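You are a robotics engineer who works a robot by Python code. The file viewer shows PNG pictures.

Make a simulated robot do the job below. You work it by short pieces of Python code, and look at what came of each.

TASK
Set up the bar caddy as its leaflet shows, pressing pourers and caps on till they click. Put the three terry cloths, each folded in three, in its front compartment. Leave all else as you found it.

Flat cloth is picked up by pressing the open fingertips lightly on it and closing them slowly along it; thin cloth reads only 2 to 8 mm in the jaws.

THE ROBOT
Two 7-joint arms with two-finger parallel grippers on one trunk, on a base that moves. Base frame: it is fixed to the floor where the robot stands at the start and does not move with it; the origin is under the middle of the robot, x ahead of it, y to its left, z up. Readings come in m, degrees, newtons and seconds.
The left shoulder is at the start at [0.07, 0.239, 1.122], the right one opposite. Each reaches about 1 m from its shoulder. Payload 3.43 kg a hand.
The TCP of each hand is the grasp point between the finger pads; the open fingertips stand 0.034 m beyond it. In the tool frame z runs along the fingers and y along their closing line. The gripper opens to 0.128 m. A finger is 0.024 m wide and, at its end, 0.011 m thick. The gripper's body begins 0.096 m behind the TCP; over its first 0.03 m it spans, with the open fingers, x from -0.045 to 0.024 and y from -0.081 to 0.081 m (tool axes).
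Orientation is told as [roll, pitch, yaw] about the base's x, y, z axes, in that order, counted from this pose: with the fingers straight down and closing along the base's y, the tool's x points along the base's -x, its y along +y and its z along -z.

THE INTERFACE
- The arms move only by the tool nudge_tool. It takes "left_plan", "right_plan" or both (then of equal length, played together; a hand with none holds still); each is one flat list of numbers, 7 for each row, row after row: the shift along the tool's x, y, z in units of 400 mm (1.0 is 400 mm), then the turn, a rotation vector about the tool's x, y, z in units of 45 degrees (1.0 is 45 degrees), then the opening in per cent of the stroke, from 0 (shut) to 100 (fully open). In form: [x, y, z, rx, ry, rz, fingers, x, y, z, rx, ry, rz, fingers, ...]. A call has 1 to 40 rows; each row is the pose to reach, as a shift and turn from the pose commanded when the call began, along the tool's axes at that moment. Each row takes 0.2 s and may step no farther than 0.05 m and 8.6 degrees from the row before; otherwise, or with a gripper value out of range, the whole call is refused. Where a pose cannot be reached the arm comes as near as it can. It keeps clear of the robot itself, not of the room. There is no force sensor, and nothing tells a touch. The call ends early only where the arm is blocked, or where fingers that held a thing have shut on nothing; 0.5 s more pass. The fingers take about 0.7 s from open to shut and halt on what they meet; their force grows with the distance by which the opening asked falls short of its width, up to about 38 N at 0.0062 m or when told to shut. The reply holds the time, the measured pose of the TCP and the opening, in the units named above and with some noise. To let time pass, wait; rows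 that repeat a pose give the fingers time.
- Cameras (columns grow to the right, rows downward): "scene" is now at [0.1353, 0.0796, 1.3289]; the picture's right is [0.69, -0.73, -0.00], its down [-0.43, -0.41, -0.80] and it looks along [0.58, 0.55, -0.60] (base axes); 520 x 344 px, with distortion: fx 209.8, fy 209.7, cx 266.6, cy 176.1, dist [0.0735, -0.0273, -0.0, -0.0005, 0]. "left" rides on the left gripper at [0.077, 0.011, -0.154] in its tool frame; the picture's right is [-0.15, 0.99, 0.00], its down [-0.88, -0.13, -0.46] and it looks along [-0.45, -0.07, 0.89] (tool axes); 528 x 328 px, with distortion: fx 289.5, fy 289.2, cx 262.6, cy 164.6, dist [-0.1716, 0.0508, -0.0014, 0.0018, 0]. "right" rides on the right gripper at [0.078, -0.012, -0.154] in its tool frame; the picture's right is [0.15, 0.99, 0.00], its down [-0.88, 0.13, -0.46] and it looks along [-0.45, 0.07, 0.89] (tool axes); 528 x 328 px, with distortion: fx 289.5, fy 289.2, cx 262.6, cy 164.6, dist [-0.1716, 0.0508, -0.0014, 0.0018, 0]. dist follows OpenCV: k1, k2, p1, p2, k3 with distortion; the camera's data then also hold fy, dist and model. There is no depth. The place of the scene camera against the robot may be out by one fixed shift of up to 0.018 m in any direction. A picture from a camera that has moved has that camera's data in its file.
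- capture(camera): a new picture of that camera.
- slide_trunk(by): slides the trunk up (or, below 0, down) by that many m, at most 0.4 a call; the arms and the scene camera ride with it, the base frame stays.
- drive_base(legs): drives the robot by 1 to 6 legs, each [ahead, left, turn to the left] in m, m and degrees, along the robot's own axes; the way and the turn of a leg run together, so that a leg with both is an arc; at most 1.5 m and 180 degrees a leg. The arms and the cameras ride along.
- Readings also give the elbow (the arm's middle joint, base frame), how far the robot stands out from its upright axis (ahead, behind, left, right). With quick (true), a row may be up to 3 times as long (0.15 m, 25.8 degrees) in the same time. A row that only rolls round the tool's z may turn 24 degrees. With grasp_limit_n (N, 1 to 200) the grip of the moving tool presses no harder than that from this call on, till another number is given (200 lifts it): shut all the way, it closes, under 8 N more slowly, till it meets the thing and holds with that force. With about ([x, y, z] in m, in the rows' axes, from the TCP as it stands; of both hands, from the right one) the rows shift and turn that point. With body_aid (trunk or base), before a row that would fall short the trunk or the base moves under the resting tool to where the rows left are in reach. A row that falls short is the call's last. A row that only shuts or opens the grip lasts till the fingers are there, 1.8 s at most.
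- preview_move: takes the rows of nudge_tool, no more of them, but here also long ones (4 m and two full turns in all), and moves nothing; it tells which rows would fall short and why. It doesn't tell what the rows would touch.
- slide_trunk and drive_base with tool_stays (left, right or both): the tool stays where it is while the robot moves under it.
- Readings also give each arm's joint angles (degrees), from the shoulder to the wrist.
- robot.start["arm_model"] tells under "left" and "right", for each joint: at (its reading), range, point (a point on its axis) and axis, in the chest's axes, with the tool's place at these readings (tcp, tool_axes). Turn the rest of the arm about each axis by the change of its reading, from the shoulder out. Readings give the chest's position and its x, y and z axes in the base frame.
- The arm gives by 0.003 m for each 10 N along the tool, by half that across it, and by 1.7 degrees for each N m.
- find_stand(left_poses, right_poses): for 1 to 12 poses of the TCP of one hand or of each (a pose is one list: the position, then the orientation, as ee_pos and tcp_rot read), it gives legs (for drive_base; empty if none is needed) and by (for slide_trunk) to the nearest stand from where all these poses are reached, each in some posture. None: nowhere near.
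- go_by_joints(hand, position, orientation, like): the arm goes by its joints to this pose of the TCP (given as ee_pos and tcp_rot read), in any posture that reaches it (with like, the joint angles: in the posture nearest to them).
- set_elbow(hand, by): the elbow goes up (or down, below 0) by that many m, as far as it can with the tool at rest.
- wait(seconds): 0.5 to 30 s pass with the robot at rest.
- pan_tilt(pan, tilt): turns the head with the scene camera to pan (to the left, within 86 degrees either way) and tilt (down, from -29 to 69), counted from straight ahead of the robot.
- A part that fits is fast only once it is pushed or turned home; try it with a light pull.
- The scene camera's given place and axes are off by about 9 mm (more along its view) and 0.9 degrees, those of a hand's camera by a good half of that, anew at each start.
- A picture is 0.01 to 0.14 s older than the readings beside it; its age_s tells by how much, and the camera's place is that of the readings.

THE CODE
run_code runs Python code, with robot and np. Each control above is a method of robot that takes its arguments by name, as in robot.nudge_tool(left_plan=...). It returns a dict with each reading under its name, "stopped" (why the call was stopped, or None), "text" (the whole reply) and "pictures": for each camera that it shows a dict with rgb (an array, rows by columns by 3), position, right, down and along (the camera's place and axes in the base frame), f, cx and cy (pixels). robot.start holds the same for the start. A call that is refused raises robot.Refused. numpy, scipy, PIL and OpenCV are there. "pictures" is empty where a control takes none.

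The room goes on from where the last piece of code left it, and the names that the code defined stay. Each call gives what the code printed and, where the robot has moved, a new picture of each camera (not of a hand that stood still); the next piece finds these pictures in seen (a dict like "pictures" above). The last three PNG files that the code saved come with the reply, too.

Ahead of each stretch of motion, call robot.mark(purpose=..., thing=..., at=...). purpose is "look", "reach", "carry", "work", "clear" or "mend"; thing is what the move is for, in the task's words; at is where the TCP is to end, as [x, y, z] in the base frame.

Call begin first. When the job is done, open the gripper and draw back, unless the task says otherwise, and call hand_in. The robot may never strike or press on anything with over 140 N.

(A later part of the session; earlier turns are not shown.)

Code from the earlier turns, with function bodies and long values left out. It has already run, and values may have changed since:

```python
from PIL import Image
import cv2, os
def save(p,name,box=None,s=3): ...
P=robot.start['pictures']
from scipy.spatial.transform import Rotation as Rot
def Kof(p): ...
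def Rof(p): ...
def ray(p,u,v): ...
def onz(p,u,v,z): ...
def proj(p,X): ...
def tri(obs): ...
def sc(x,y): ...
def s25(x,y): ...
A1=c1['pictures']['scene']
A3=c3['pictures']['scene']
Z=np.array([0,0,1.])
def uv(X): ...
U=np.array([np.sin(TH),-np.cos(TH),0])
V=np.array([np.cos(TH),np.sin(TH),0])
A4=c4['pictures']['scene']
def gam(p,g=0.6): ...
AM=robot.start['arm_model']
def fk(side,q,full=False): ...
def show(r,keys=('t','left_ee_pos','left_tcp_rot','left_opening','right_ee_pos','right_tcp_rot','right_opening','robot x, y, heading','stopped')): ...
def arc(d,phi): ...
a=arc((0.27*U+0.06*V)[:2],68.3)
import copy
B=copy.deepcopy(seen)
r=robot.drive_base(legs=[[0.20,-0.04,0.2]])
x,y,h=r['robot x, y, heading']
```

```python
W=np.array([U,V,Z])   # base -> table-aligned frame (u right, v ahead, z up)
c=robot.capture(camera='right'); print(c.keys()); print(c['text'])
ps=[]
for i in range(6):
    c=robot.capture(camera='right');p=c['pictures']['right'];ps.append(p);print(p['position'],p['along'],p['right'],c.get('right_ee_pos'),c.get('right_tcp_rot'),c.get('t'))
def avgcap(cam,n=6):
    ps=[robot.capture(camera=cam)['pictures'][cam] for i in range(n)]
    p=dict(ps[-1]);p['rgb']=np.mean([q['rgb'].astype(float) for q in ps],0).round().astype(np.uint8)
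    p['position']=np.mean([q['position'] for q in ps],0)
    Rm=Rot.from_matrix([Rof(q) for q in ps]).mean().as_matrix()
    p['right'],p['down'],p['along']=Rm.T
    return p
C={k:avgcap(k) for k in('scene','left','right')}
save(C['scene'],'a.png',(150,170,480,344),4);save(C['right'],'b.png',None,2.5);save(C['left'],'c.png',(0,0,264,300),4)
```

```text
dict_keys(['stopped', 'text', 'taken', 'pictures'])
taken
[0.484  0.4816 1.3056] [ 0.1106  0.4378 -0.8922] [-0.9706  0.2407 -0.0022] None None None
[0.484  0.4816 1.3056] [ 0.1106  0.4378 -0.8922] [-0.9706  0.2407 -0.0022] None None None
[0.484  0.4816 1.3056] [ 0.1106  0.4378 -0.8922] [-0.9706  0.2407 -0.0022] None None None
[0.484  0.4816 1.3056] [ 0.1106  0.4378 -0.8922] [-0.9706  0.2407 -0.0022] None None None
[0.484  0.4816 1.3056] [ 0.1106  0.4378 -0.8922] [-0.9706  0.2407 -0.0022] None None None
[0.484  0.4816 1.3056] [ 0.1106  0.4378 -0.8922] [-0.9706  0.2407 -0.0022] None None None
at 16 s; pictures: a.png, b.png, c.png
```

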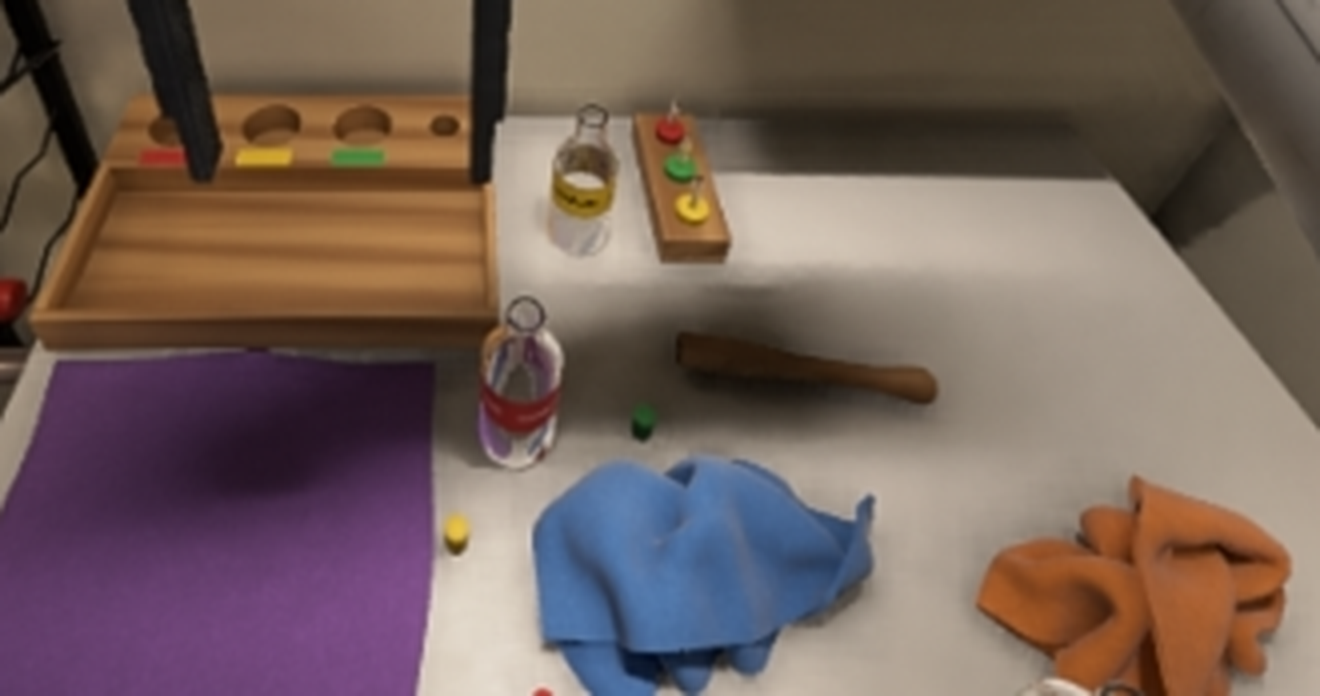

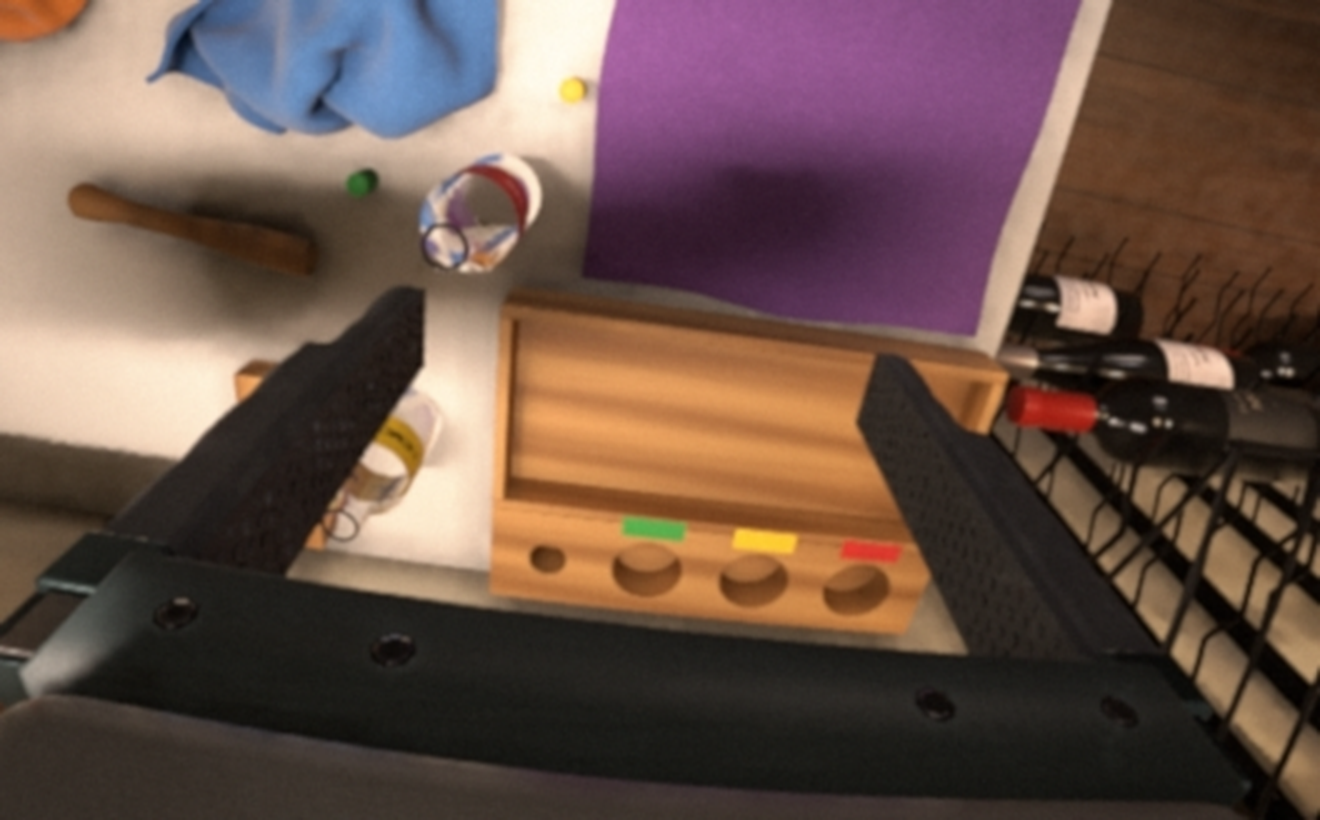

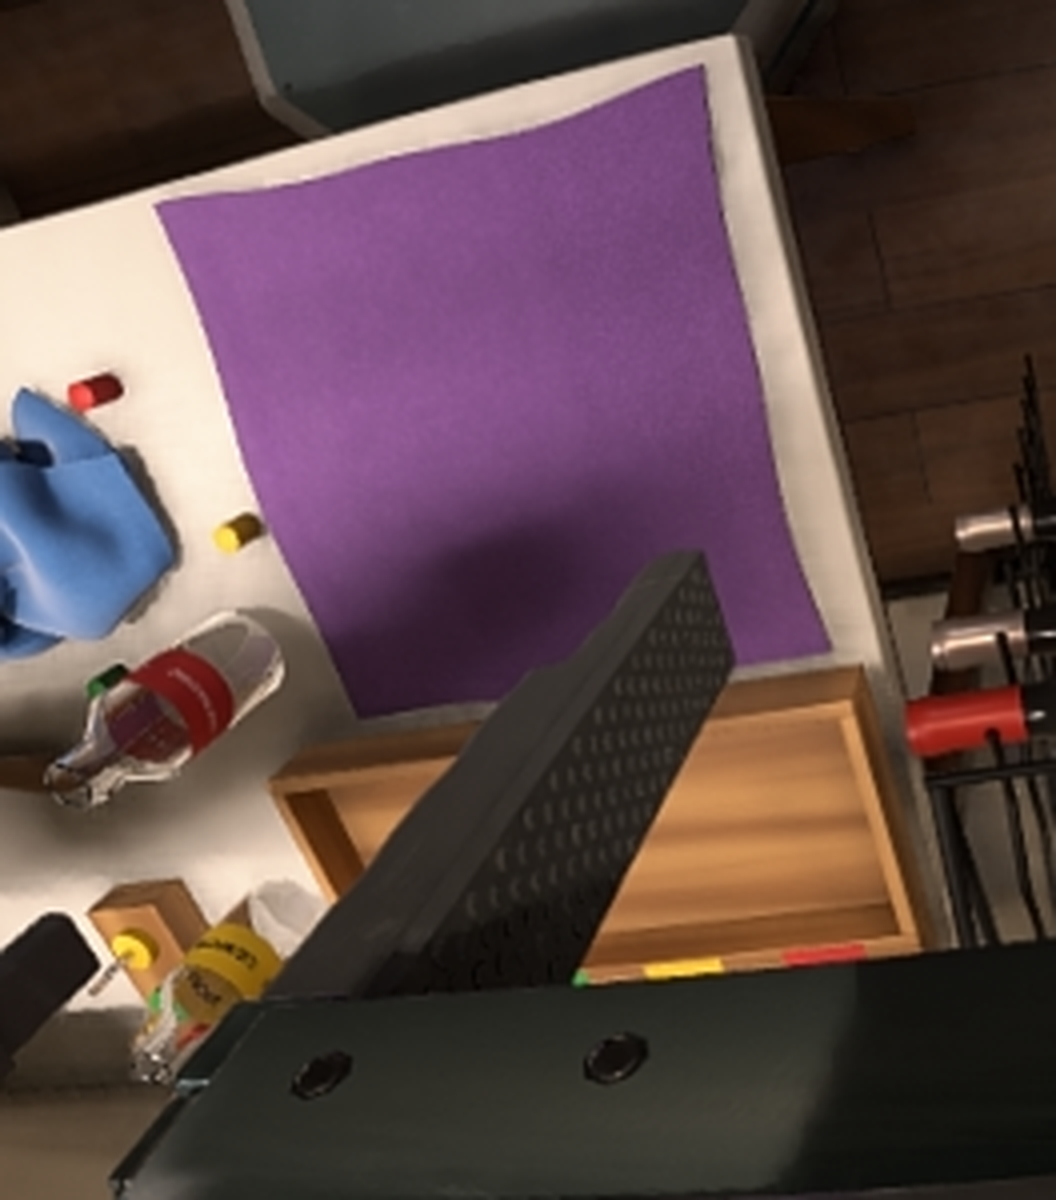

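```python
from scipy.interpolate import CubicSpline, PchipInterpolator
from scipy.spatial.transform import Slerp
R0=np.diag([-1.,1,-1])
def meas(r,side):
    p=W@np.array(r[side+'_ee_pos']);Rm=W@Rot.from_euler('xyz',r[side+'_tcp_rot'],degrees=True).as_matrix()@R0
    return p,Rm
RD=np.array([[0,-1,0],[-1,0,0],[0,0,-1.]]).T   # fingers down, closing along u
def ori(yaw=0,tilt=0,roll=0,lean=0):
    return Rot.from_euler('z',yaw,degrees=True).as_matrix()@Rot.from_euler('y',lean,degrees=True).as_matrix()@Rot.from_euler('x',tilt,degrees=True).as_matrix()@RD@Rot.from_euler('z',roll,degrees=True).as_matrix()
def unori(Rm):
    e=Rot.from_matrix(Rm@RD.T).as_euler('xyz',degrees=True); return dict(yaw=round(e[2],2),tilt=round(e[0],2),lean=round(e[1],2))
LAST=r
r_drive=r
CMD={s:list(meas(r_drive,s))+[0.128] for s in('left','right')}
def toW(p):
    q=dict(p)
    for k in('position','right','down','along'): q[k]=W@np.array(p[k],float)
    return q
def dense(side,wps,blend=0.04):
    # wps: (pos,R,opening) ; None keeps the one before. corners rounded by blend
    P_=[CMD[side][0]];Rs=[CMD[side][1]];G=[CMD[side][2]]
    for w in wps:
        w=list(w)+[None]*(3-len(w))
        P_.append(np.array(w[0],float) if w[0] is not None else P_[-1]);Rs.append(w[1] if w[1] is not None else Rs[-1]);G.append(w[2] if w[2] is not None else G[-1])
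    P_=np.array(P_);RR=Rot.from_matrix(Rs)
    seg=[max(np.linalg.norm(P_[i+1]-P_[i]),(RR[i+1]*RR[i].inv()).magnitude()*0.33,abs(G[i+1]-G[i])*0.3,1e-4) for i in range(len(P_)-1)]
    s=np.r_[0,np.cumsum(seg)];n=max(50,int(s[-1]/0.001));ss=np.linspace(0,s[-1],n)
    pos=np.stack([np.interp(ss,s,P_[:,k]) for k in range(3)],1)
    for i in range(1,len(P_)-1):
        b=min(blend,seg[i-1]*0.5,seg[i]*0.5);m=(ss>s[i]-b)&(ss<s[i]+b)
        if b>1e-3 and m.any():
            a=P_[i]+(P_[i-1]-P_[i])*b/seg[i-1];c=P_[i]+(P_[i+1]-P_[i])*b/seg[i];t=((ss[m]-s[i]+b)/(2*b))[:,None]
            pos[m]=(1-t)**2*a+2*t*(1-t)*P_[i]+t**2*c
    return ss,pos,Slerp(s,RR),np.interp(ss,s,G)
def prof(n):
    k=np.arange(n)+0.5;ramp=min(3,n/2);v=np.minimum(1,np.minimum(k,n-k)/ramp);v=np.maximum(v,0.2);return np.cumsum(v)/v.sum()
def sample(D,n):
    ss,pos,sl,g=D;f=np.clip(prof(n),0,1)*ss[-1]
    f=np.minimum(f,sl.times[-1])
    return [(np.array([np.interp(x,ss,pos[:,k]) for k in range(3)]),sl(x).as_matrix(),float(np.interp(x,ss,g))) for x in f]
def rows(side,poses):
    p0,Rm,_=CMD[side];out=[]
    for p,Rr,g in poses:
        out+=list(Rm.T@(p-p0)/0.4)+list(Rot.from_matrix(Rm.T@Rr).as_rotvec()/np.radians(45))+[float(np.clip(g/0.128*100,0,100))]
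    return [float(x) for x in out]
def plan(left=None,right=None,speed=0.2,blend=0.04,n=None):
    Ds={s:dense(s,w,blend) for s,w in(('left',left),('right',right)) if w}
    Lm=max(D[0][-1] for D in Ds.values())
    if n is None:
        n=1
        while np.diff(np.r_[0,prof(n)]).max()*Lm>min(speed*0.2,0.048): n+=1
    return {s:sample(D,n) for s,D in Ds.items()}
LOG=[]
def report(r,sides=('left','right')):
    for s in sides:
        p,Rm=meas(r,s);print(s,'at',p,unori(Rm),'open',r[s+'_opening'],'| cmd err',(p-CMD[s][0])*1000,'elbow',(W@np.array(r[s+'_elbow'])).round(2),'q',r[s+'_joint angles'])
def run(pl,sync=0.6,hold=0,**kw):
    global LAST
    pl={s:list(v)+[v[-1]]*hold for s,v in pl.items()}
    n=len(next(iter(pl.values())))
    for i in range(0,n,40):
        part={s:v[i:i+40] for s,v in pl.items()}
        r=robot.nudge_tool(**{s+'_plan':rows(s,v) for s,v in part.items()},**kw);LAST=r;LOG.append(r['text'])
        for s,v in part.items(): CMD[s]=list(v[-1])
        bad=r['stopped'] or 'short' in r['text']
        if bad:
            print('!!!',r['text'])
            for s in part: CMD[s][0],CMD[s][1]=meas(r,s)
            break
    print('t',r['t'],'rows',n);report(r,list(pl))
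    if not bad and sync:
        for s in pl:
            p,Rm=meas(r,s);CMD[s][0]=CMD[s][0]+sync*(p-CMD[s][0])
            CMD[s][1]=Rot.from_rotvec(sync*Rot.from_matrix(Rm@CMD[s][1].T).as_rotvec()).as_matrix()@CMD[s][1]
    return r
def go(left=None,right=None,speed=0.2,blend=0.04,n=None,**kw): return run(plan(left,right,speed,blend,n),**kw)
def prev(left=None,right=None,speed=0.24,blend=0.04):
    pl=plan(left,right,speed,blend)
    pl={s:(v if len(v)<=40 else [v[int(i)] for i in np.linspace(0,len(v)-1,40)]) for s,v in pl.items()}
    r=robot.preview_move(**{s+'_plan':rows(s,v) for s,v in pl.items()});print(r['text']);return r
def mark(purpose,thing,at): robot.mark(purpose=purpose,thing=thing,at=[float(x) for x in W.T@np.array(at,float)])
report(r_drive)
Cw={k:toW(v) for k,v in C.items()};Bw={k:toW(v) for k,v in B.items()};Pw={k:toW(v) for k,v in P.items()}
def z4(x,y,x0=0,y0=0,s=4): return (x0+(x+0.5)/s-0.5,y0+(y+0.5)/s-0.5)
print('purple BR',tri([(Cw['right'],*s25(582,274)),(Cw['left'],*z4(359,718))]))
print('purple BL',tri([(Cw['right'],*s25(976,335)),(Cw['left'],*z4(832,652))]))
print('caddy FR top',tri([(Cw['right'],*s25(502,304)),(Cw['left'],*z4(270,782))]))
print('red mouth',tri([(Cw['right'],*s25(444,246)),(Cw['left'],*z4(66,786))]),tri([(Cw['right'],*s25(444,246)),(Bw['right'],152,220)]),tri([(Cw['right'],*s25(444,246)),(Cw['scene'],*z4(525,314,150,170))]))
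print('yellow mouth',tri([(Cw['right'],*s25(341,523)),(Cw['scene'],*z4(592,117,150,170))]))
print('ycap',tri([(Cw['right'],*s25(572,90)),(Cw['left'],*z4(226,540))]))
prev(right=[((0.024,1.0,0.87),ori(10,45))])
```

```text
left at [-0.1575  0.6027  1.2128] {'yaw': np.float64(-0.6), 'tilt': np.float64(-0.1), 'lean': np.float64(-0.1)} open 0.1279 | cmd err [0. 0. 0.] elbow [-0.32  0.3   1.42] q [21.9, 114.8, -1.1, 127.7, 121.7, -92.5, 33.1]
right at [0.2566 0.7057 1.1511] {'yaw': np.float64(-0.4), 'tilt': np.float64(-0.2), 'lean': np.float64(-0.1)} open 0.1279 | cmd err [0. 0. 0.] elbow [0.59 0.75 1.34] q [102.4, 9.2, -79.3, 111.2, 106.1, -97.1, 104.2]
purple BR (array([0.3025, 0.7829, 0.7964]), [0.0031, 0.0031])
purple BL (array([-0.0017,  0.7852,  0.7965]), [0.0028, 0.0028])
caddy FR top (array([0.353 , 0.7996, 0.8335]), [0.0025, 0.0025])
red mouth (array([0.3649, 0.7305, 0.945 ]), [0.0008, 0.0008]) (array([0.3648, 0.7299, 0.9445]), [0.0004, 0.0004]) (array([0.3447, 0.7089, 1.0161]), [0.0014, 0.0014])
yellow mouth (array([0.398 , 0.856 , 1.0232]), [0.0029, 0.0029])
ycap (array([0.3205, 0.6551, 0.816 ]), [0.0021, 0.0021])
every row is in reach
at 16 s; pictures: scene
```

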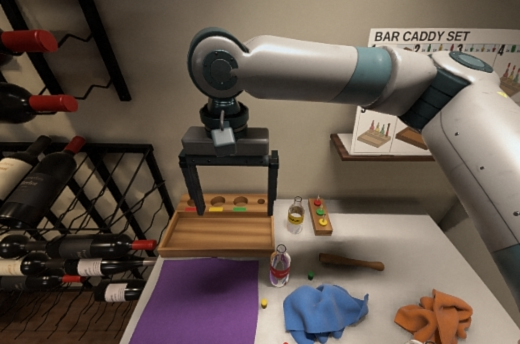

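```python
from PIL import ImageDraw
from scipy import ndimage as ndi
from scipy.optimize import least_squares
PIC={}
def addpic(name,cam,p): q=toW(p);q['cam']=cam;PIC[name]=q;return q
for n,D in(('P',P),('B',B),('C',C)):
    for k in D: addpic(n+k[0],k,D[k])
for n,p in(('A1',A1),('A3',A3),('A4',A4)): addpic(n,'scene',p)
CAL={k:np.zeros(6) for k in('scene','left','right')}
def cal(p,c=None):
    if isinstance(p,str): p=PIC[p]
    c=CAL[p['cam']] if c is None else c
    q=dict(p);Rm=Rof(p);q['position']=p['position']+Rm@c[:3];Rn=Rm@Rot.from_rotvec(c[3:]).as_matrix()
    if 'dp' in p: q['position']=q['position']+p['dp'];Rn=Rot.from_rotvec(p['dr']).as_matrix()@Rn
    q['right'],q['down'],q['along']=Rn.T;return q
def cscore(rgb,col):
    x=rgb.astype(float);r_,g_,b_=x[...,0],x[...,1],x[...,2];s=x.sum(-1)+30
    if col=='r': return (r_-1.0*np.maximum(g_,b_)-0.8*np.abs(g_-b_))/s
    if col=='g': return (g_-np.maximum(r_,b_))/s
    if col=='y': return (g_-b_-1.2*np.abs(r_*0.85-g_))/s
    if col=='p': return (np.minimum(r_,b_)-g_)/s
    if col=='b': return (b_-r_)/s
    if col=='o': return (r_-b_-np.abs(g_-0.55*r_))/s
def blob(p,uv0,col,h=9):
    k=4;x0,y0=int(round(uv0[0]))-h,int(round(uv0[1]))-h
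    H,Wd=p['rgb'].shape[:2]
    if x0<-h or y0<-h or x0+h>=Wd or y0+h>=H: return None
    xa,ya=max(x0,0),max(y0,0);sub=p['rgb'][ya:y0+2*h+1,xa:x0+2*h+1]
    s=cv2.resize(cscore(sub,col),None,fx=k,fy=k,interpolation=cv2.INTER_CUBIC)
    lo=np.percentile(s,35);hi=np.percentile(s,99);m=s>(lo+hi)/2
    lab,n=ndi.label(m)
    if n==0: return None
    i=np.argmax(ndi.sum(m,lab,range(1,n+1)))+1;yy,xx=np.nonzero(ndi.binary_fill_holes(lab==i))
    return np.array([xa+(xx.mean()+.5)/k-.5,ya+(yy.mean()+.5)/k-.5])
def corner(p,uv0,h=8):
    s=cscore(p['rgb'],'p').astype(np.float32);H,Wd=s.shape
    if not(h<uv0[0]<Wd-h and h<uv0[1]<H-h): return None
    s=ndi.gaussian_filter(np.clip(s,0,0.1),0.6)
    hs=cv2.cornerMinEigenVal(s,5);x0,y0=int(uv0[0])-h,int(uv0[1])-h
    j=np.unravel_index(np.argmax(hs[y0:y0+2*h+1,x0:x0+2*h+1]),(2*h+1,2*h+1))
    c=cv2.cornerSubPix(s,np.array([[[x0+j[1],y0+j[0]]]],np.float32),(6,6),(1,1),(3,50,0.001));return c[0,0].astype(float)
def montage(items,fn,half=12,zoom=5,cols=10):
    sz=(2*half+1)*zoom;n=len(items);cols=min(cols,n);im=Image.new('RGB',(cols*(sz+2),((n+cols-1)//cols)*(sz+2)))
    for i,(t,p,c,marks) in enumerate(items):
        x0,y0=int(round(c[0]))-half,int(round(c[1]))-half
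        T=Image.fromarray(p['rgb']).crop((x0,y0,x0+2*half+1,y0+2*half+1)).resize((sz,sz),Image.BICUBIC);d=ImageDraw.Draw(T)
        for m in marks:
            x,y=(m[0]-x0+.5)*zoom,(m[1]-y0+.5)*zoom;d.line([x-4,y,x+4,y],fill='cyan');d.line([x,y-4,x,y+4],fill='cyan')
        d.text((1,0),t,fill='white',stroke_width=1,stroke_fill='black');im.paste(T,((i%cols)*(sz+2),(i//cols)*(sz+2)))
    im.save(fn)
FE={'pFL':('c',onz(cal('Cl'),*z4(704,64),0.796)),'pFR':('c',onz(cal('Cl'),*z4(156,203),0.796)),'pBR':('c',[.3025,.7829,.796]),'pBL':('c',[-.0017,.7852,.796]),
 'cy':('y',[.3205,.655,.806]),'cr':('r',onz(cal('Cl'),*z4(95,391),0.806)),'cg':('g',onz(cal('Cr'),*s25(362,182),0.806)),
 'lr':('r',onz(cal('Cr'),*s25(871,551),0.845)),'ly':('y',onz(cal('Cr'),*s25(765,541),0.845)),'lg':('g',onz(cal('Cr'),*s25(654,529),0.845))}
FE={k:[a,np.array(b,float)] for k,(a,b) in FE.items()}
CAL['scene'][:]=0
def detect(names,feats,fn,h=10):
    items=[];cand={}
    for n in names:
        p=cal(n)
        for f in feats:
            t,X=FE[f]
            if (X-p['position'])@p['along']<0.05: continue
            u0=proj(p,X)[0]
            if not(3<u0[0]<p['rgb'].shape[1]-3 and 3<u0[1]<p['rgb'].shape[0]-3): continue
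            hh=max(h,int((0.04 if f[0]=='l' else 0.025)*p['f']/np.linalg.norm(X-p['position'])))
            c=corner(p,u0,min(h,8)) if t=='c' else blob(p,u0,t,hh)
            if c is None: continue
            cand[(n,f)]=c;items.append((n+' '+f,p,c,[c]))
    montage(items,fn);return cand
cand=detect(list(PIC),list(FE),'a.png')
```

```text
at 16 s; pictures: a.png
```

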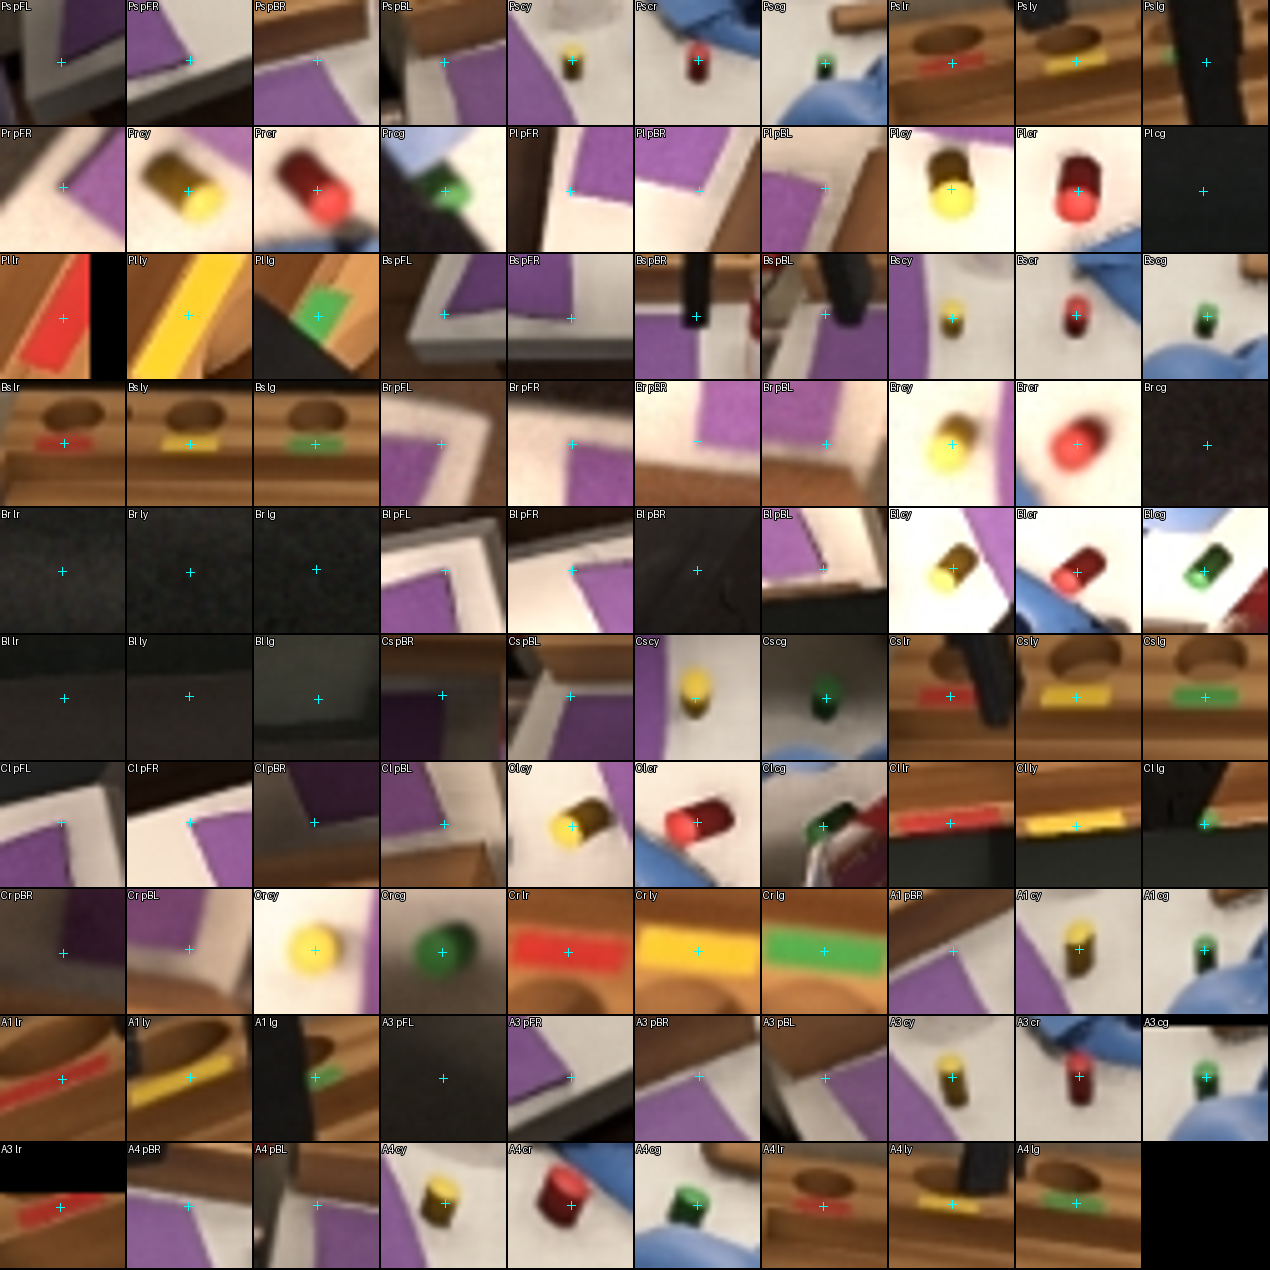

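```python
def corner(p,uv0,h=8):
    x=p['rgb'].astype(np.float32);H,Wd=x.shape[:2]
    if not(h<uv0[0]<Wd-h and h<uv0[1]<H-h): return None
    s=ndi.gaussian_filter(np.clip(cscore(p['rgb'],'p').astype(np.float32),0,0.1),0.6)
    hs=cv2.cornerMinEigenVal(s,5);x0,y0=int(uv0[0])-h,int(uv0[1])-h
    j=np.unravel_index(np.argmax(hs[y0:y0+2*h+1,x0:x0+2*h+1]),(2*h+1,2*h+1))
    c=cv2.cornerSubPix(s,np.array([[[x0+j[1],y0+j[0]]]],np.float32),(6,6),(1,1),(3,50,0.001))
    c2=cv2.cornerSubPix(np.ascontiguousarray(x[...,1]),c.copy(),(3,3),(0,0),(3,50,0.001))
    return (c2 if np.linalg.norm(c2-c)<1.8 else c)[0,0].astype(float)
cand=detect(list(PIC),list(FE),'a.png')
badl='Ps lg,Pr cg,Pl cg,Pl lr,Pl lg,Bs pBR,Bs pBL,Br cg,Br lr,Br ly,Br lg,Bl pBR,Bl lr,Bl ly,Bl lg,Cs lr,Cl cg,Cl lr,Cl ly,Cl lg,A1 lg,A1 cg,A3 pFL,A3 lr,A3 cg,Ps cg,A4 ly'
bad={tuple(x.split()) for x in badl.split(',')}
OBS={k:v for k,v in cand.items() if k not in bad}
def BA(verbose=True,sp=0.0007,sr=0.0015,zfix=None):
    names=sorted({n for n,f in OBS});fs=sorted({f for n,f in OBS if sum(1 for a,b in OBS if b==f)>=2});cams=['scene','left','right']
    by={n:[(f,OBS[(n,f)]) for f in fs if (n,f) in OBS] for n in names}
    x0=np.r_[np.concatenate([CAL[c] for c in cams]),np.zeros(6*len(names)),np.concatenate([FE[f][1] for f in fs])]
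    ofs=18+6*len(names);fi={f:i for i,f in enumerate(fs)}
    def res(x,info=False):
        out=[];X=x[ofs:].reshape(-1,3);inf={}
        for i,c in enumerate(cams):
            k=1 if c=='scene' else 0.55
            out+=[x[6*i:6*i+3]/(k*np.array([.006,.006,.012])),x[6*i+3:6*i+6]/(k*.01)]
        for i,n in enumerate(names):
            p=dict(PIC[n]);d=x[18+6*i:24+6*i];p['dp']=d[:3];p['dr']=d[3:]
            k=1.5 if n[0] in 'PAB' else 1
            out+=[d[:3]/sp/k,d[3:]/sr/k]
            if not by[n]: continue
            ci=cams.index(p['cam']);q=cal(p,x[6*ci:6*ci+6])
            e=proj(q,X[[fi[f] for f,_ in by[n]]])-np.array([o for _,o in by[n]]);out.append(e.ravel()/0.5);inf[n]={f:ee.round(1).tolist() for (f,_),ee in zip(by[n],e) if np.linalg.norm(ee)>1.2}
        return inf if info else np.concatenate(out)
    s=least_squares(res,x0,loss='soft_l1',f_scale=1.5,x_scale=1e-3);x=s.x
    sd=np.sqrt(np.diag(np.linalg.inv(s.jac.T@s.jac)))
    for i,c in enumerate(cams):
        CAL[c]=x[6*i:6*i+6].copy();print(c,(x[6*i:6*i+3]*1e3).round(1),np.degrees(x[6*i+3:6*i+6]).round(2),'sd',(sd[6*i:6*i+3]*1e3).round(1),np.degrees(sd[6*i+3:6*i+6]).round(2))
    for i,n in enumerate(names): PIC[n]['dp']=x[18+6*i:21+6*i].copy();PIC[n]['dr']=x[21+6*i:24+6*i].copy()
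    for f in fs:
        FE[f][1]=x[ofs+3*fi[f]:ofs+3*fi[f]+3].copy()
        if verbose: print(f,FE[f][1],(sd[ofs+3*fi[f]:ofs+3*fi[f]+3]*1e3).round(1))
    print('cost',s.cost,len(OBS),{k:v for k,v in res(x,True).items() if v})
BA()
print('red mouth',tri([(cal('Cr'),*s25(444,246)),(cal('Cl'),*z4(66,786)),(cal('Br'),152,220),(cal('Cs'),*z4(525,314,150,170))]))
print('yellow mouth',tri([(cal('Cr'),*s25(341,523)),(cal('Cs'),*z4(592,117,150,170)),(cal('A4'),*s25(1037,519)),(cal('Ps'),*s25(646,317))]))
```

```text
scene [ 13.2  10.6 -11.8] [-0.2  -0.05 -0.59] sd [2.6 3.5 2.2] [0.23 0.19 0.14]
left [ 0.1  0.7 -0.4] [0.15 0.06 0.02] sd [1.9 2.3 3.2] [0.2  0.16 0.16]
right [ 2.1 -0.1 -2.2] [-0.32  0.16  0.02] sd [2.4 2.4 3. ] [0.26 0.22 0.17]
cg [0.4579 0.7313 0.8131] [2.8 2.5 4.5]
cr [0.3703 0.5632 0.8081] [2.3 1.9 4.1]
cy [0.318  0.655  0.8098] [2.1 2.  4. ]
lg [0.2204 0.9677 0.8402] [2.5 4.6 5.8]
lr [0.041  0.9666 0.8411] [2.4 3.9 4.7]
ly [0.1304 0.9682 0.8398] [2.3 3.7 4.7]
pBL [-0.0024  0.7835  0.8034] [1.8 2.4 4.2]
pBR [0.2983 0.7833 0.7999] [2.3 2.5 4.3]
pFL [-0.0112  0.4811  0.7995] [1.4 1.5 4.1]
pFR [0.292  0.4799 0.7993] [1.9 1.6 4. ]
cost 40.91923837903139 72 {'Cs': {'pBL': [-1.3, 1.8]}}
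red mouth (array([0.3615, 0.7305, 0.9482]), [0.0004, 0.0014, 0.0011, 0.0019])
yellow mouth (array([0.428 , 0.9174, 0.947 ]), [0.0006, 0.0004, 0.0044, 0.0037])
at 16 s; pictures: a.png
```

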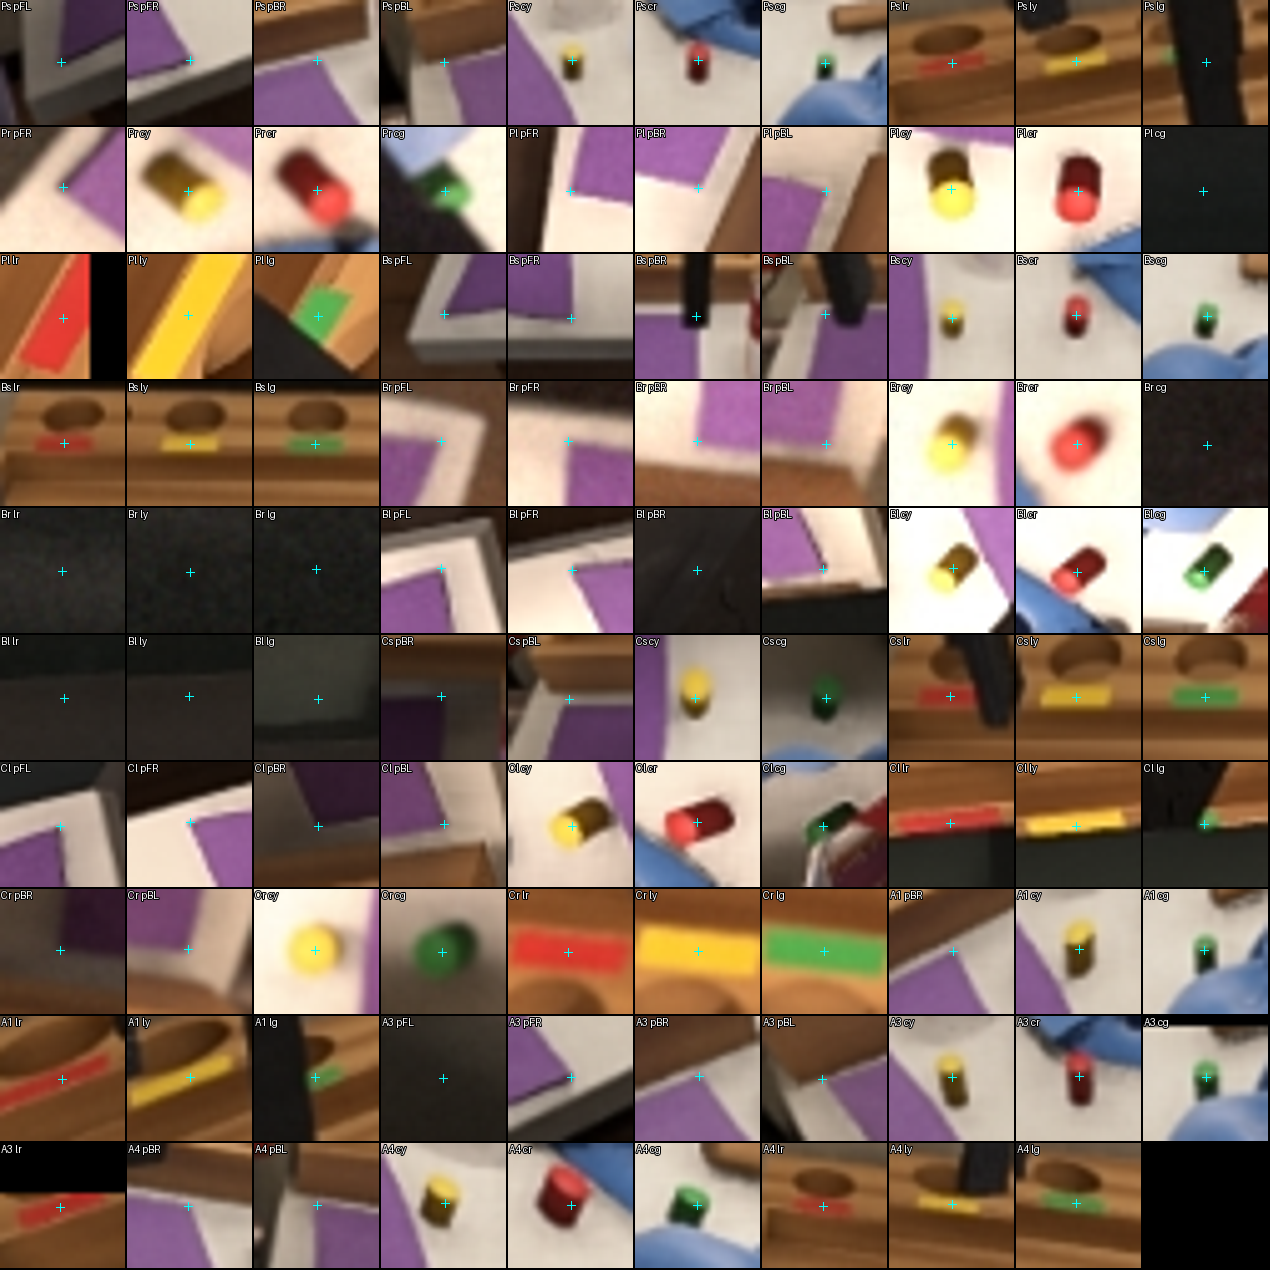

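```python
robot.mark(purpose='reach',thing='red bottle',at=[0,0,0]) if False else None
tgt=(0.375,0.705,1.0);Rb=ori(25,35)
prev(right=[(tgt,Rb,0.09),((0.3615,0.7305,0.889),)])
mark('reach','red bottle',tgt)
r=go(right=[(tgt,Rb,0.09)],speed=0.2)
def snap(name,cams='r',n=5):
    out=[]
    for c in cams:
        cam={'r':'right','l':'left','s':'scene'}[c];q=addpic(name+c,cam,avgcap(cam,n))
        if cam!='scene': q['tcp']=meas(LAST,cam);q['open']=LAST[cam+'_opening']
        out.append(q)
    return out
snap('D','rs')
save(PIC['Dr'],'a.png',None,2.5);save(PIC['Ds'],'b.png',(340,15,520,175),7)
```

```text
right hand would fall short: row 6, 7, 8 (row 6: joint 4 at its end (1 is at the shoulder); short by 0.006 m and 1.0 degrees; another posture of the arm reaches the last pose; with body_aid the robot looks for a place from which the rows are in reach)
!!! t: 19.0
left_ee_pos: [0.0786, 0.6166, 1.213]
left_tcp_rot: [-0.1, 0.0, 67.4]
left_opening: 0.1279
left_joint angles: [22.0, 114.7, -1.2, 127.6, 121.6, -92.5, 33.0]
left_elbow: [-0.182, 0.4, 1.418]
right_ee_pos: [0.5882, 0.5226, 1.0332]
right_tcp_rot: [1.2, -27.5, 87.2]
right_opening: 0.094
right_joint angles: [92.4, 24.7, -91.9, 144.2, 63.1, -91.3, 99.9]
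right_elbow: [0.926, 0.419, 1.257]
right hand out of reach, approached as far as the arm can: row 8 (row 8: joint 4 at its end (1 is at the shoulder); short by 0.022 m and 5.0 degrees)
right joints allow a turn about the tool's z of: [80.0, -320.0]
trunk travel left (down, up): [-0.721, 0.219]
robot x, y, heading: [0.3874, 0.1289, 67.6]
stands out: [0.55, 0.3, 0.72, 0.46]
chest position: [0.3862, 0.1334, 1.2405]
chest axes: [[0.3804, 0.9248, -0.0027], [-0.9248, 0.3804, -0.0015], [-0.0004, 0.003, 1.0]]
head pan, tilt: [0.0, 38.1]
t 19.0 rows 10
right at [0.3496 0.7049 1.0332] {'yaw': np.float64(19.75), 'tilt': np.float64(27.51), 'lean': np.float64(1.06)} open 0.094 | cmd err [0. 0. 0.] elbow [0.7  0.74 1.26] q [92.4, 24.7, -91.9, 144.2, 63.1, -91.3, 99.9]
at 19 s; pictures: scene, right, a.png, b.png
```

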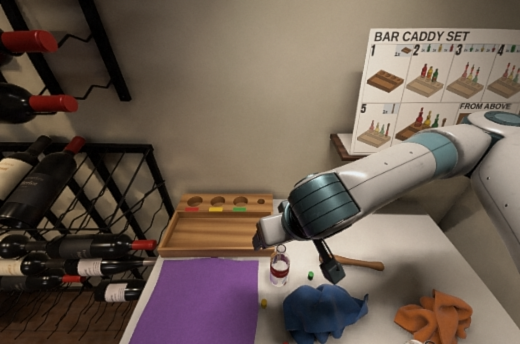

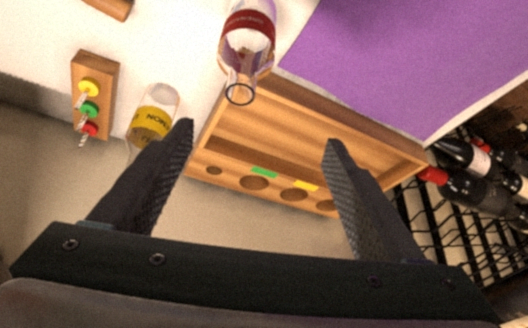

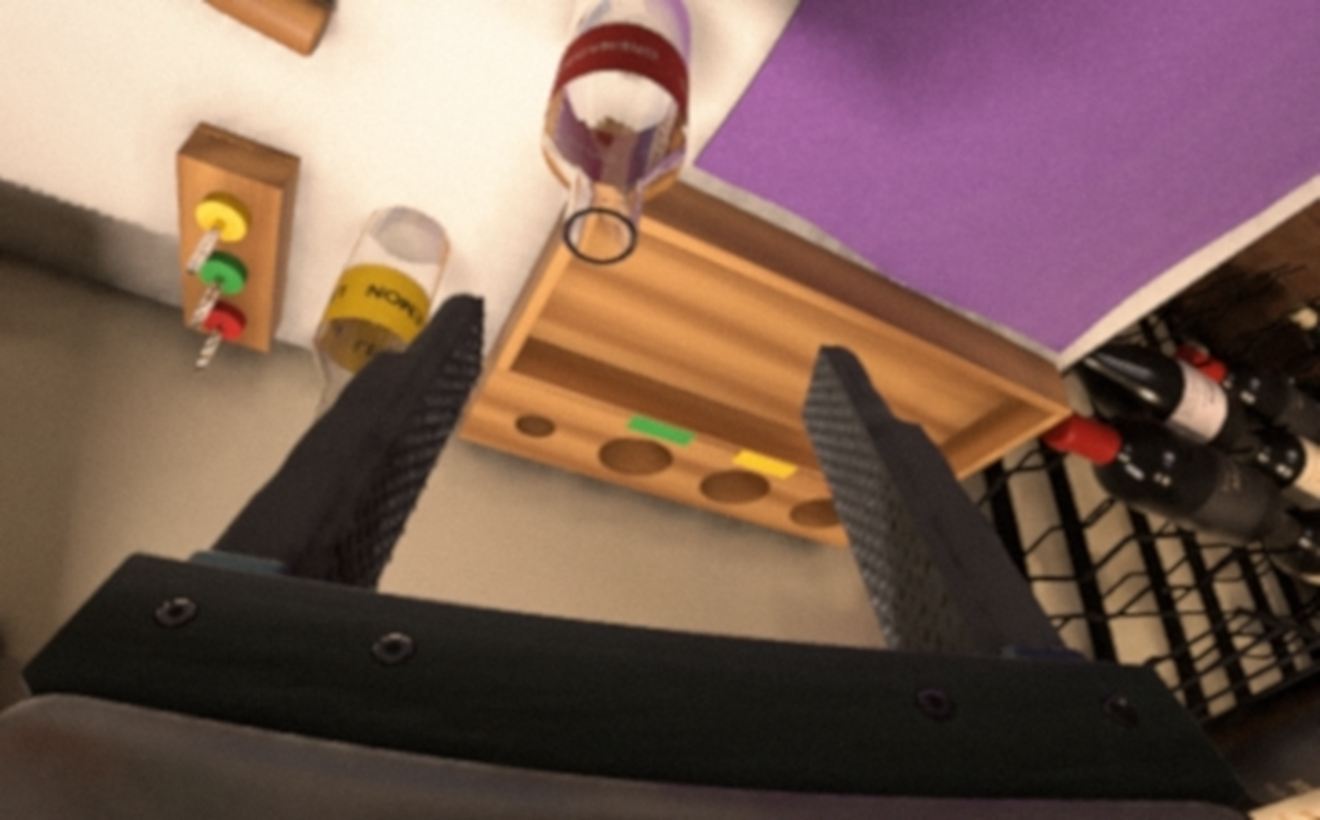

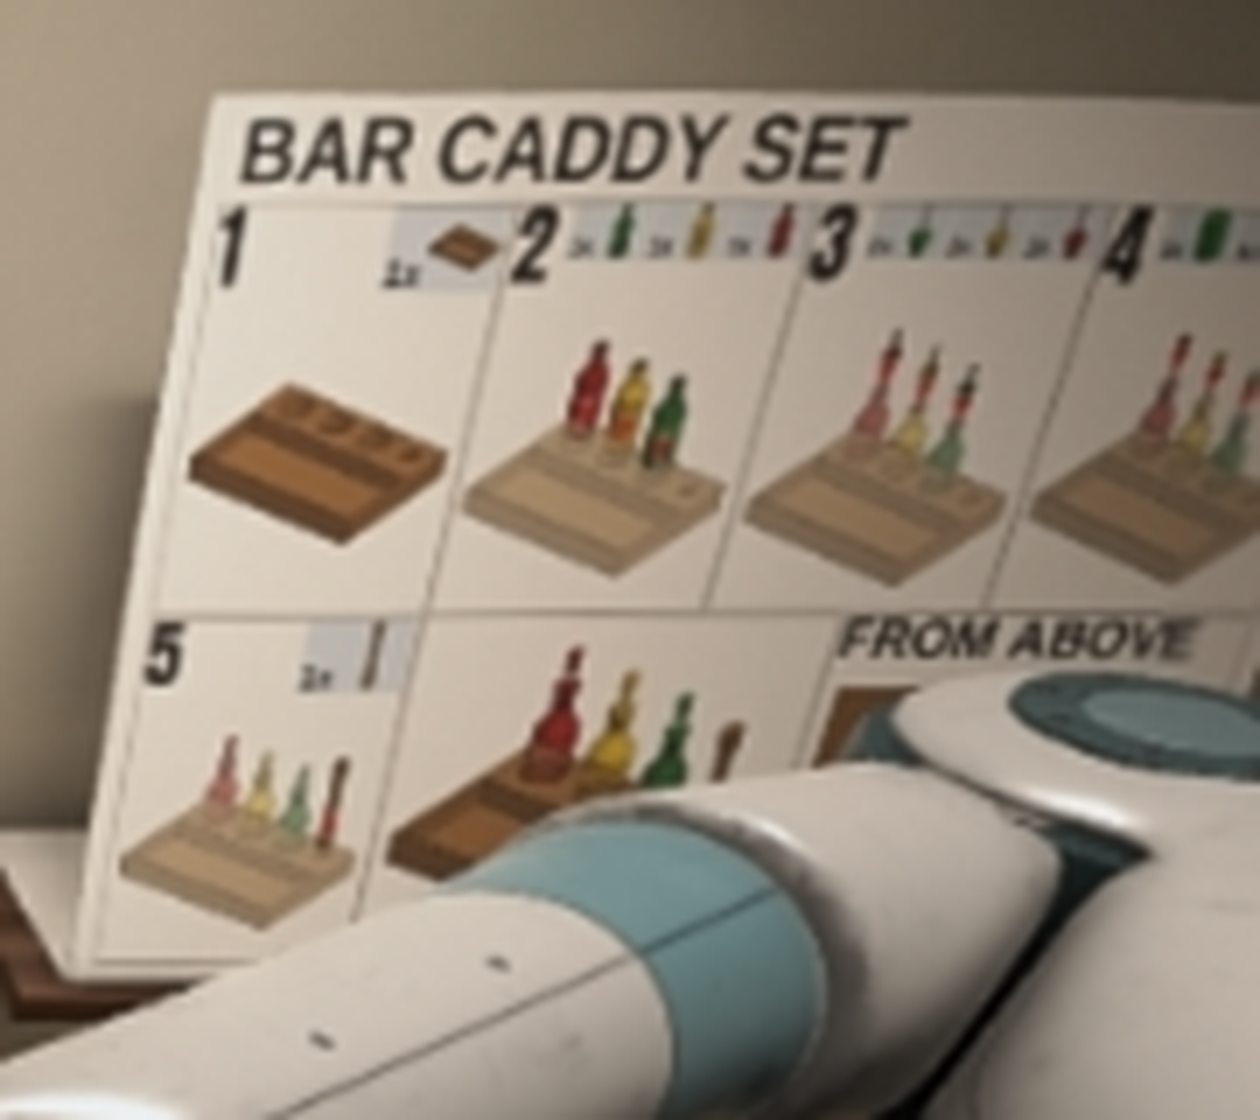

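```python
for q4 in (2,20,35,130,140,144):
    T,Ra,pts,ax=fk('right',[0,0,0,q4,0,0,0],True);print(q4,np.linalg.norm(pts[5]-pts[1]))
def chest(r=None):
    r=r or LAST; return W@np.array(r['chest position']), W@np.array(r['chest axes']).T
def wdist(side,p,Rm):
    c,A=chest();sh=c+A@np.array(AM[side]['point'][1]);return np.linalg.norm(np.array(p)-0.236*Rm[:,2]-sh)
def go(left=None,right=None,speed=0.2,blend=0.04,n=None,check=True,**kw):
    pl=plan(left,right,speed,blend,n)
    if check:
        q={s:(v if len(v)<=40 else [v[int(i)] for i in np.linspace(0,len(v)-1,40)]) for s,v in pl.items()}
        t=robot.preview_move(**{s+'_plan':rows(s,v) for s,v in q.items()})['text']
        if 'every row is in reach' not in t or 'short' in t: raise RuntimeError(t)
    return run(pl,**kw)
def tool2img(p,pts):
    t,Rm=p['tcp'];return proj(cal(p),t+np.array(pts)@Rm.T)
p=PIC['Dr'];o=p['open']/2
print(tool2img(p,[[.012,-o,.034],[-.012,-o,.034],[.012,o,.034],[-.012,o,.034]])*2.5+.75)
cand=detect(['Dr','Ds'],list(FE),'a.png')
im=Image.fromarray(p['rgb']).crop((160,100,360,190)).resize((1400,630),Image.BICUBIC);d=ImageDraw.Draw(im)
for m in tool2img(p,[[.012,-o,.034],[-.012,-o,.034],[.012,o,.034],[-.012,o,.034]]):
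    x,y=(m[0]-160+.5)*7,(m[1]-100+.5)*7;d.line([x-4,y,x+4,y],fill='cyan');d.line([x,y-4,x,y+4],fill='cyan')
im.save('b.png')
```

```text
2 0.7659322760211256
20 0.7647933771758162
35 0.7496520524221749
130 0.39140297636457655
140 0.33431113958073705
144 0.310995066039901
[[488.8345 292.7967]
 [484.9622 371.0082]
 [820.1284 338.7774]
 [800.5266 412.7522]]
at 19 s; pictures: a.png, b.png
```

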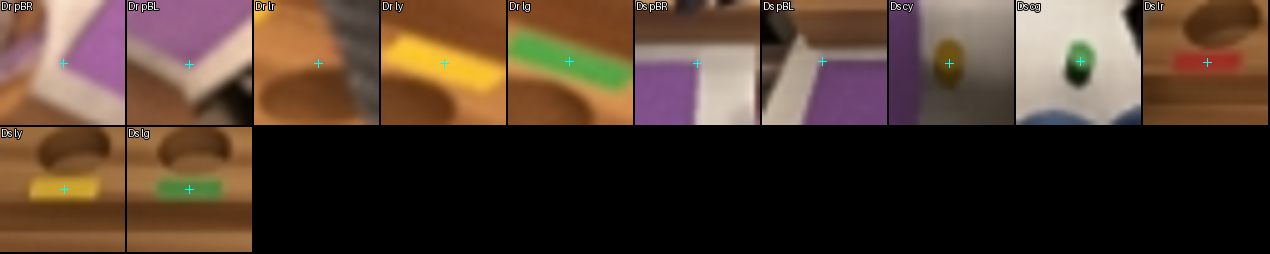

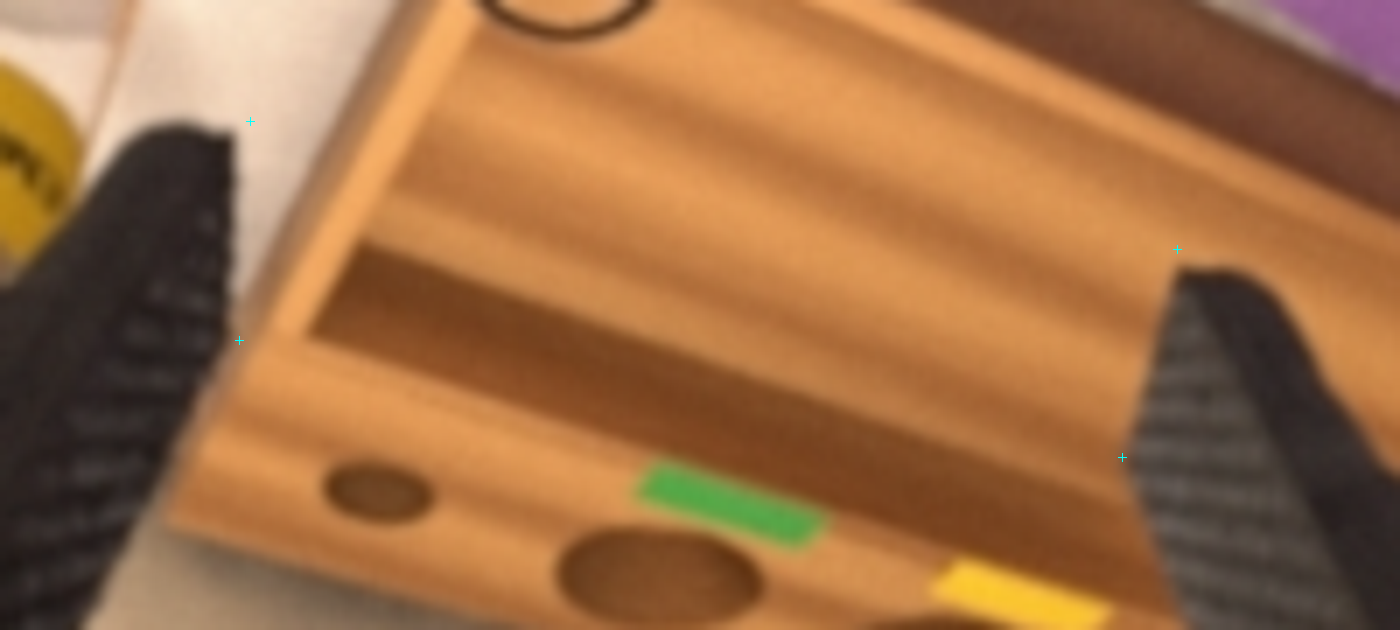

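```python
def onzs(p,uvs,z):
    x=cv2.undistortPointsIter(np.array(uvs,float).reshape(-1,1,2),Kof(p),np.array(p['dist'],float),None,None,(3,60,1e-9))[:,0]
    d=np.c_[x,np.ones(len(x))]@Rof(p).T;o=p['position'];return o+d*((z-o[2])/d[:,2])[:,None]
def circ(p,X,rad,mode,srch=4,chan=None,fixr=False,ang=None):
    g=p['rgb'].astype(float).mean(-1) if chan is None else cscore(p['rgb'],chan)*300
    X=np.array(X,float);rng=np.random.default_rng(0)
    for it in range(3):
        a=np.linspace(0,2*np.pi,72,endpoint=False) if ang is None else np.radians(np.linspace(*ang,48));ring=lambda a:proj(p,X+rad*np.c_[np.cos(a),np.sin(a),0*a])
        e=ring(a);t=ring(a+.01)-e;nr=np.c_[t[:,1],-t[:,0]];nr/=np.linalg.norm(nr,axis=1)[:,None];nr*=np.sign(((e-proj(p,X)[0])*nr).sum(1))[:,None]
        s=np.arange(-srch,srch+.01,.1);pts=e[:,None]+s[None,:,None]*nr[:,None]
        v=ndi.map_coordinates(g,[pts[...,1],pts[...,0]],order=3,mode='nearest')
        sc_={'out':lambda:ndi.gaussian_filter1d(v,5,axis=1,order=1),'in':lambda:-ndi.gaussian_filter1d(v,5,axis=1,order=1),'ridge':lambda:ndi.gaussian_filter1d(v,7,axis=1,order=2)}[mode]()
        j=sc_.argmax(1);ok=(j>1)&(j<len(s)-2);E=pts[np.arange(len(a)),j][ok];wt=sc_.max(1)[ok]
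        if len(E)<10: return None
        Q=onzs(p,E,X[2])[:,:2];px=np.linalg.norm(X-p['position'])/p['f']
        f=lambda x:(np.linalg.norm(Q-x[:2],axis=1)-(rad if fixr else x[2]))/px
        best=None
        for k in range(120):
            i=rng.choice(len(Q),3,replace=False)
            try: c=np.linalg.solve(np.c_[2*Q[i],np.ones(3)],(Q[i]**2).sum(1))
            except: continue
            x=np.r_[c[:2],np.sqrt(c[2]+c[:2]@c[:2])]
            if abs(x[2]-rad)>0.25*rad: continue
            n=(np.abs(f(x))<0.7).sum()
            if best is None or n>best[0]: best=(n,x)
        if best is None: return None
        x=least_squares(f,best[1],loss='cauchy',f_scale=0.5,x_scale=1e-3).x;X[:2]=x[:2]
        if not fixr: rad=x[2]
        srch=max(2,srch*0.6)
    return dict(X=X,r=rad,uv=proj(p,X)[0],n=int((np.abs(f(x))<0.8).sum()),ring=proj(p,X+rad*np.c_[np.cos(a),np.sin(a),0*a])[::6])
CI={}
def addc(name,X,rad,mode): FE[name]=['o',np.array(X,float)];CI[name]=(rad,mode)
for n,xy,rd in(('wr',(856,589),.027),('wy',(754,580),.027),('wg',(646,570),.027),('wm',(547,559),.015)): addc(n,onz(cal('Cr'),*s25(*xy),0.84),rd,'out')
addc('mr',[.3615,.7305,.948],.0105,'ridge');addc('my',[.428,.917,.948],.0105,'ridge')
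def detc(pairs,fn,half=24,zoom=4,add=True,srch=4):
    items=[]
    for n,f in pairs:
        p=cal(n);c=circ(p,FE[f][1],*CI[f],srch=srch)
        if c is None: print(n,f,'none');continue
        print(n,f,c['X'],round(c['r'],4),c['n']);items.append((n+' '+f,p,c['uv'],[c['uv']]+list(c['ring'])))
        if add and c['n']>=30: OBS[(n,f)]=c['uv']
    montage(items,fn,half,zoom,cols=6)
for k in [('Dr','pBR'),('Dr','pBL'),('Dr','ly'),('Dr','lg'),('Ds','lr'),('Ds','cy'),('Ds','pBR')]: OBS[k]=cand[k]
detc([('Cr',f) for f in('wr','wy','wg','wm','mr','my')]+[('Dr',f) for f in('wy','wg','wm','mr')]+[('Ds',f) for f in('wr','wy','wg','wm')]+[('Br','mr'),('Pl','wy')],'a.png')
```

```text
Cr wr [0.0403 1.01   0.84  ] 0.0287 72
Cr wy [0.1305 1.01   0.84  ] 0.0292 72
Cr wg [0.2206 1.0107 0.84  ] 0.0289 72
Cr wm [0.3027 1.0115 0.84  ] 0.0146 72
Cr mr [0.3614 0.7305 0.948 ] 0.0113 72
Cr my [0.429  0.9175 0.948 ] 0.0115 65
Dr wy [0.1257 1.0151 0.84  ] 0.0289 72
Dr wg [0.2168 1.0159 0.84  ] 0.0286 69
Dr wm [0.2995 1.0159 0.84  ] 0.0148 72
Dr mr [0.3596 0.7328 0.948 ] 0.0115 72
Ds wr [0.0394 1.0118 0.84  ] 0.0287 72
Ds wy [0.1299 1.0104 0.84  ] 0.0292 72
Ds wg [0.2201 1.0119 0.84  ] 0.0286 72
Ds wm [0.3023 1.0122 0.84  ] 0.0148 72
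Br mr [0.3616 0.7309 0.948 ] 0.0113 72
Pl wy [0.1299 1.0106 0.84  ] 0.0294 59
at 19 s; pictures: a.png
```

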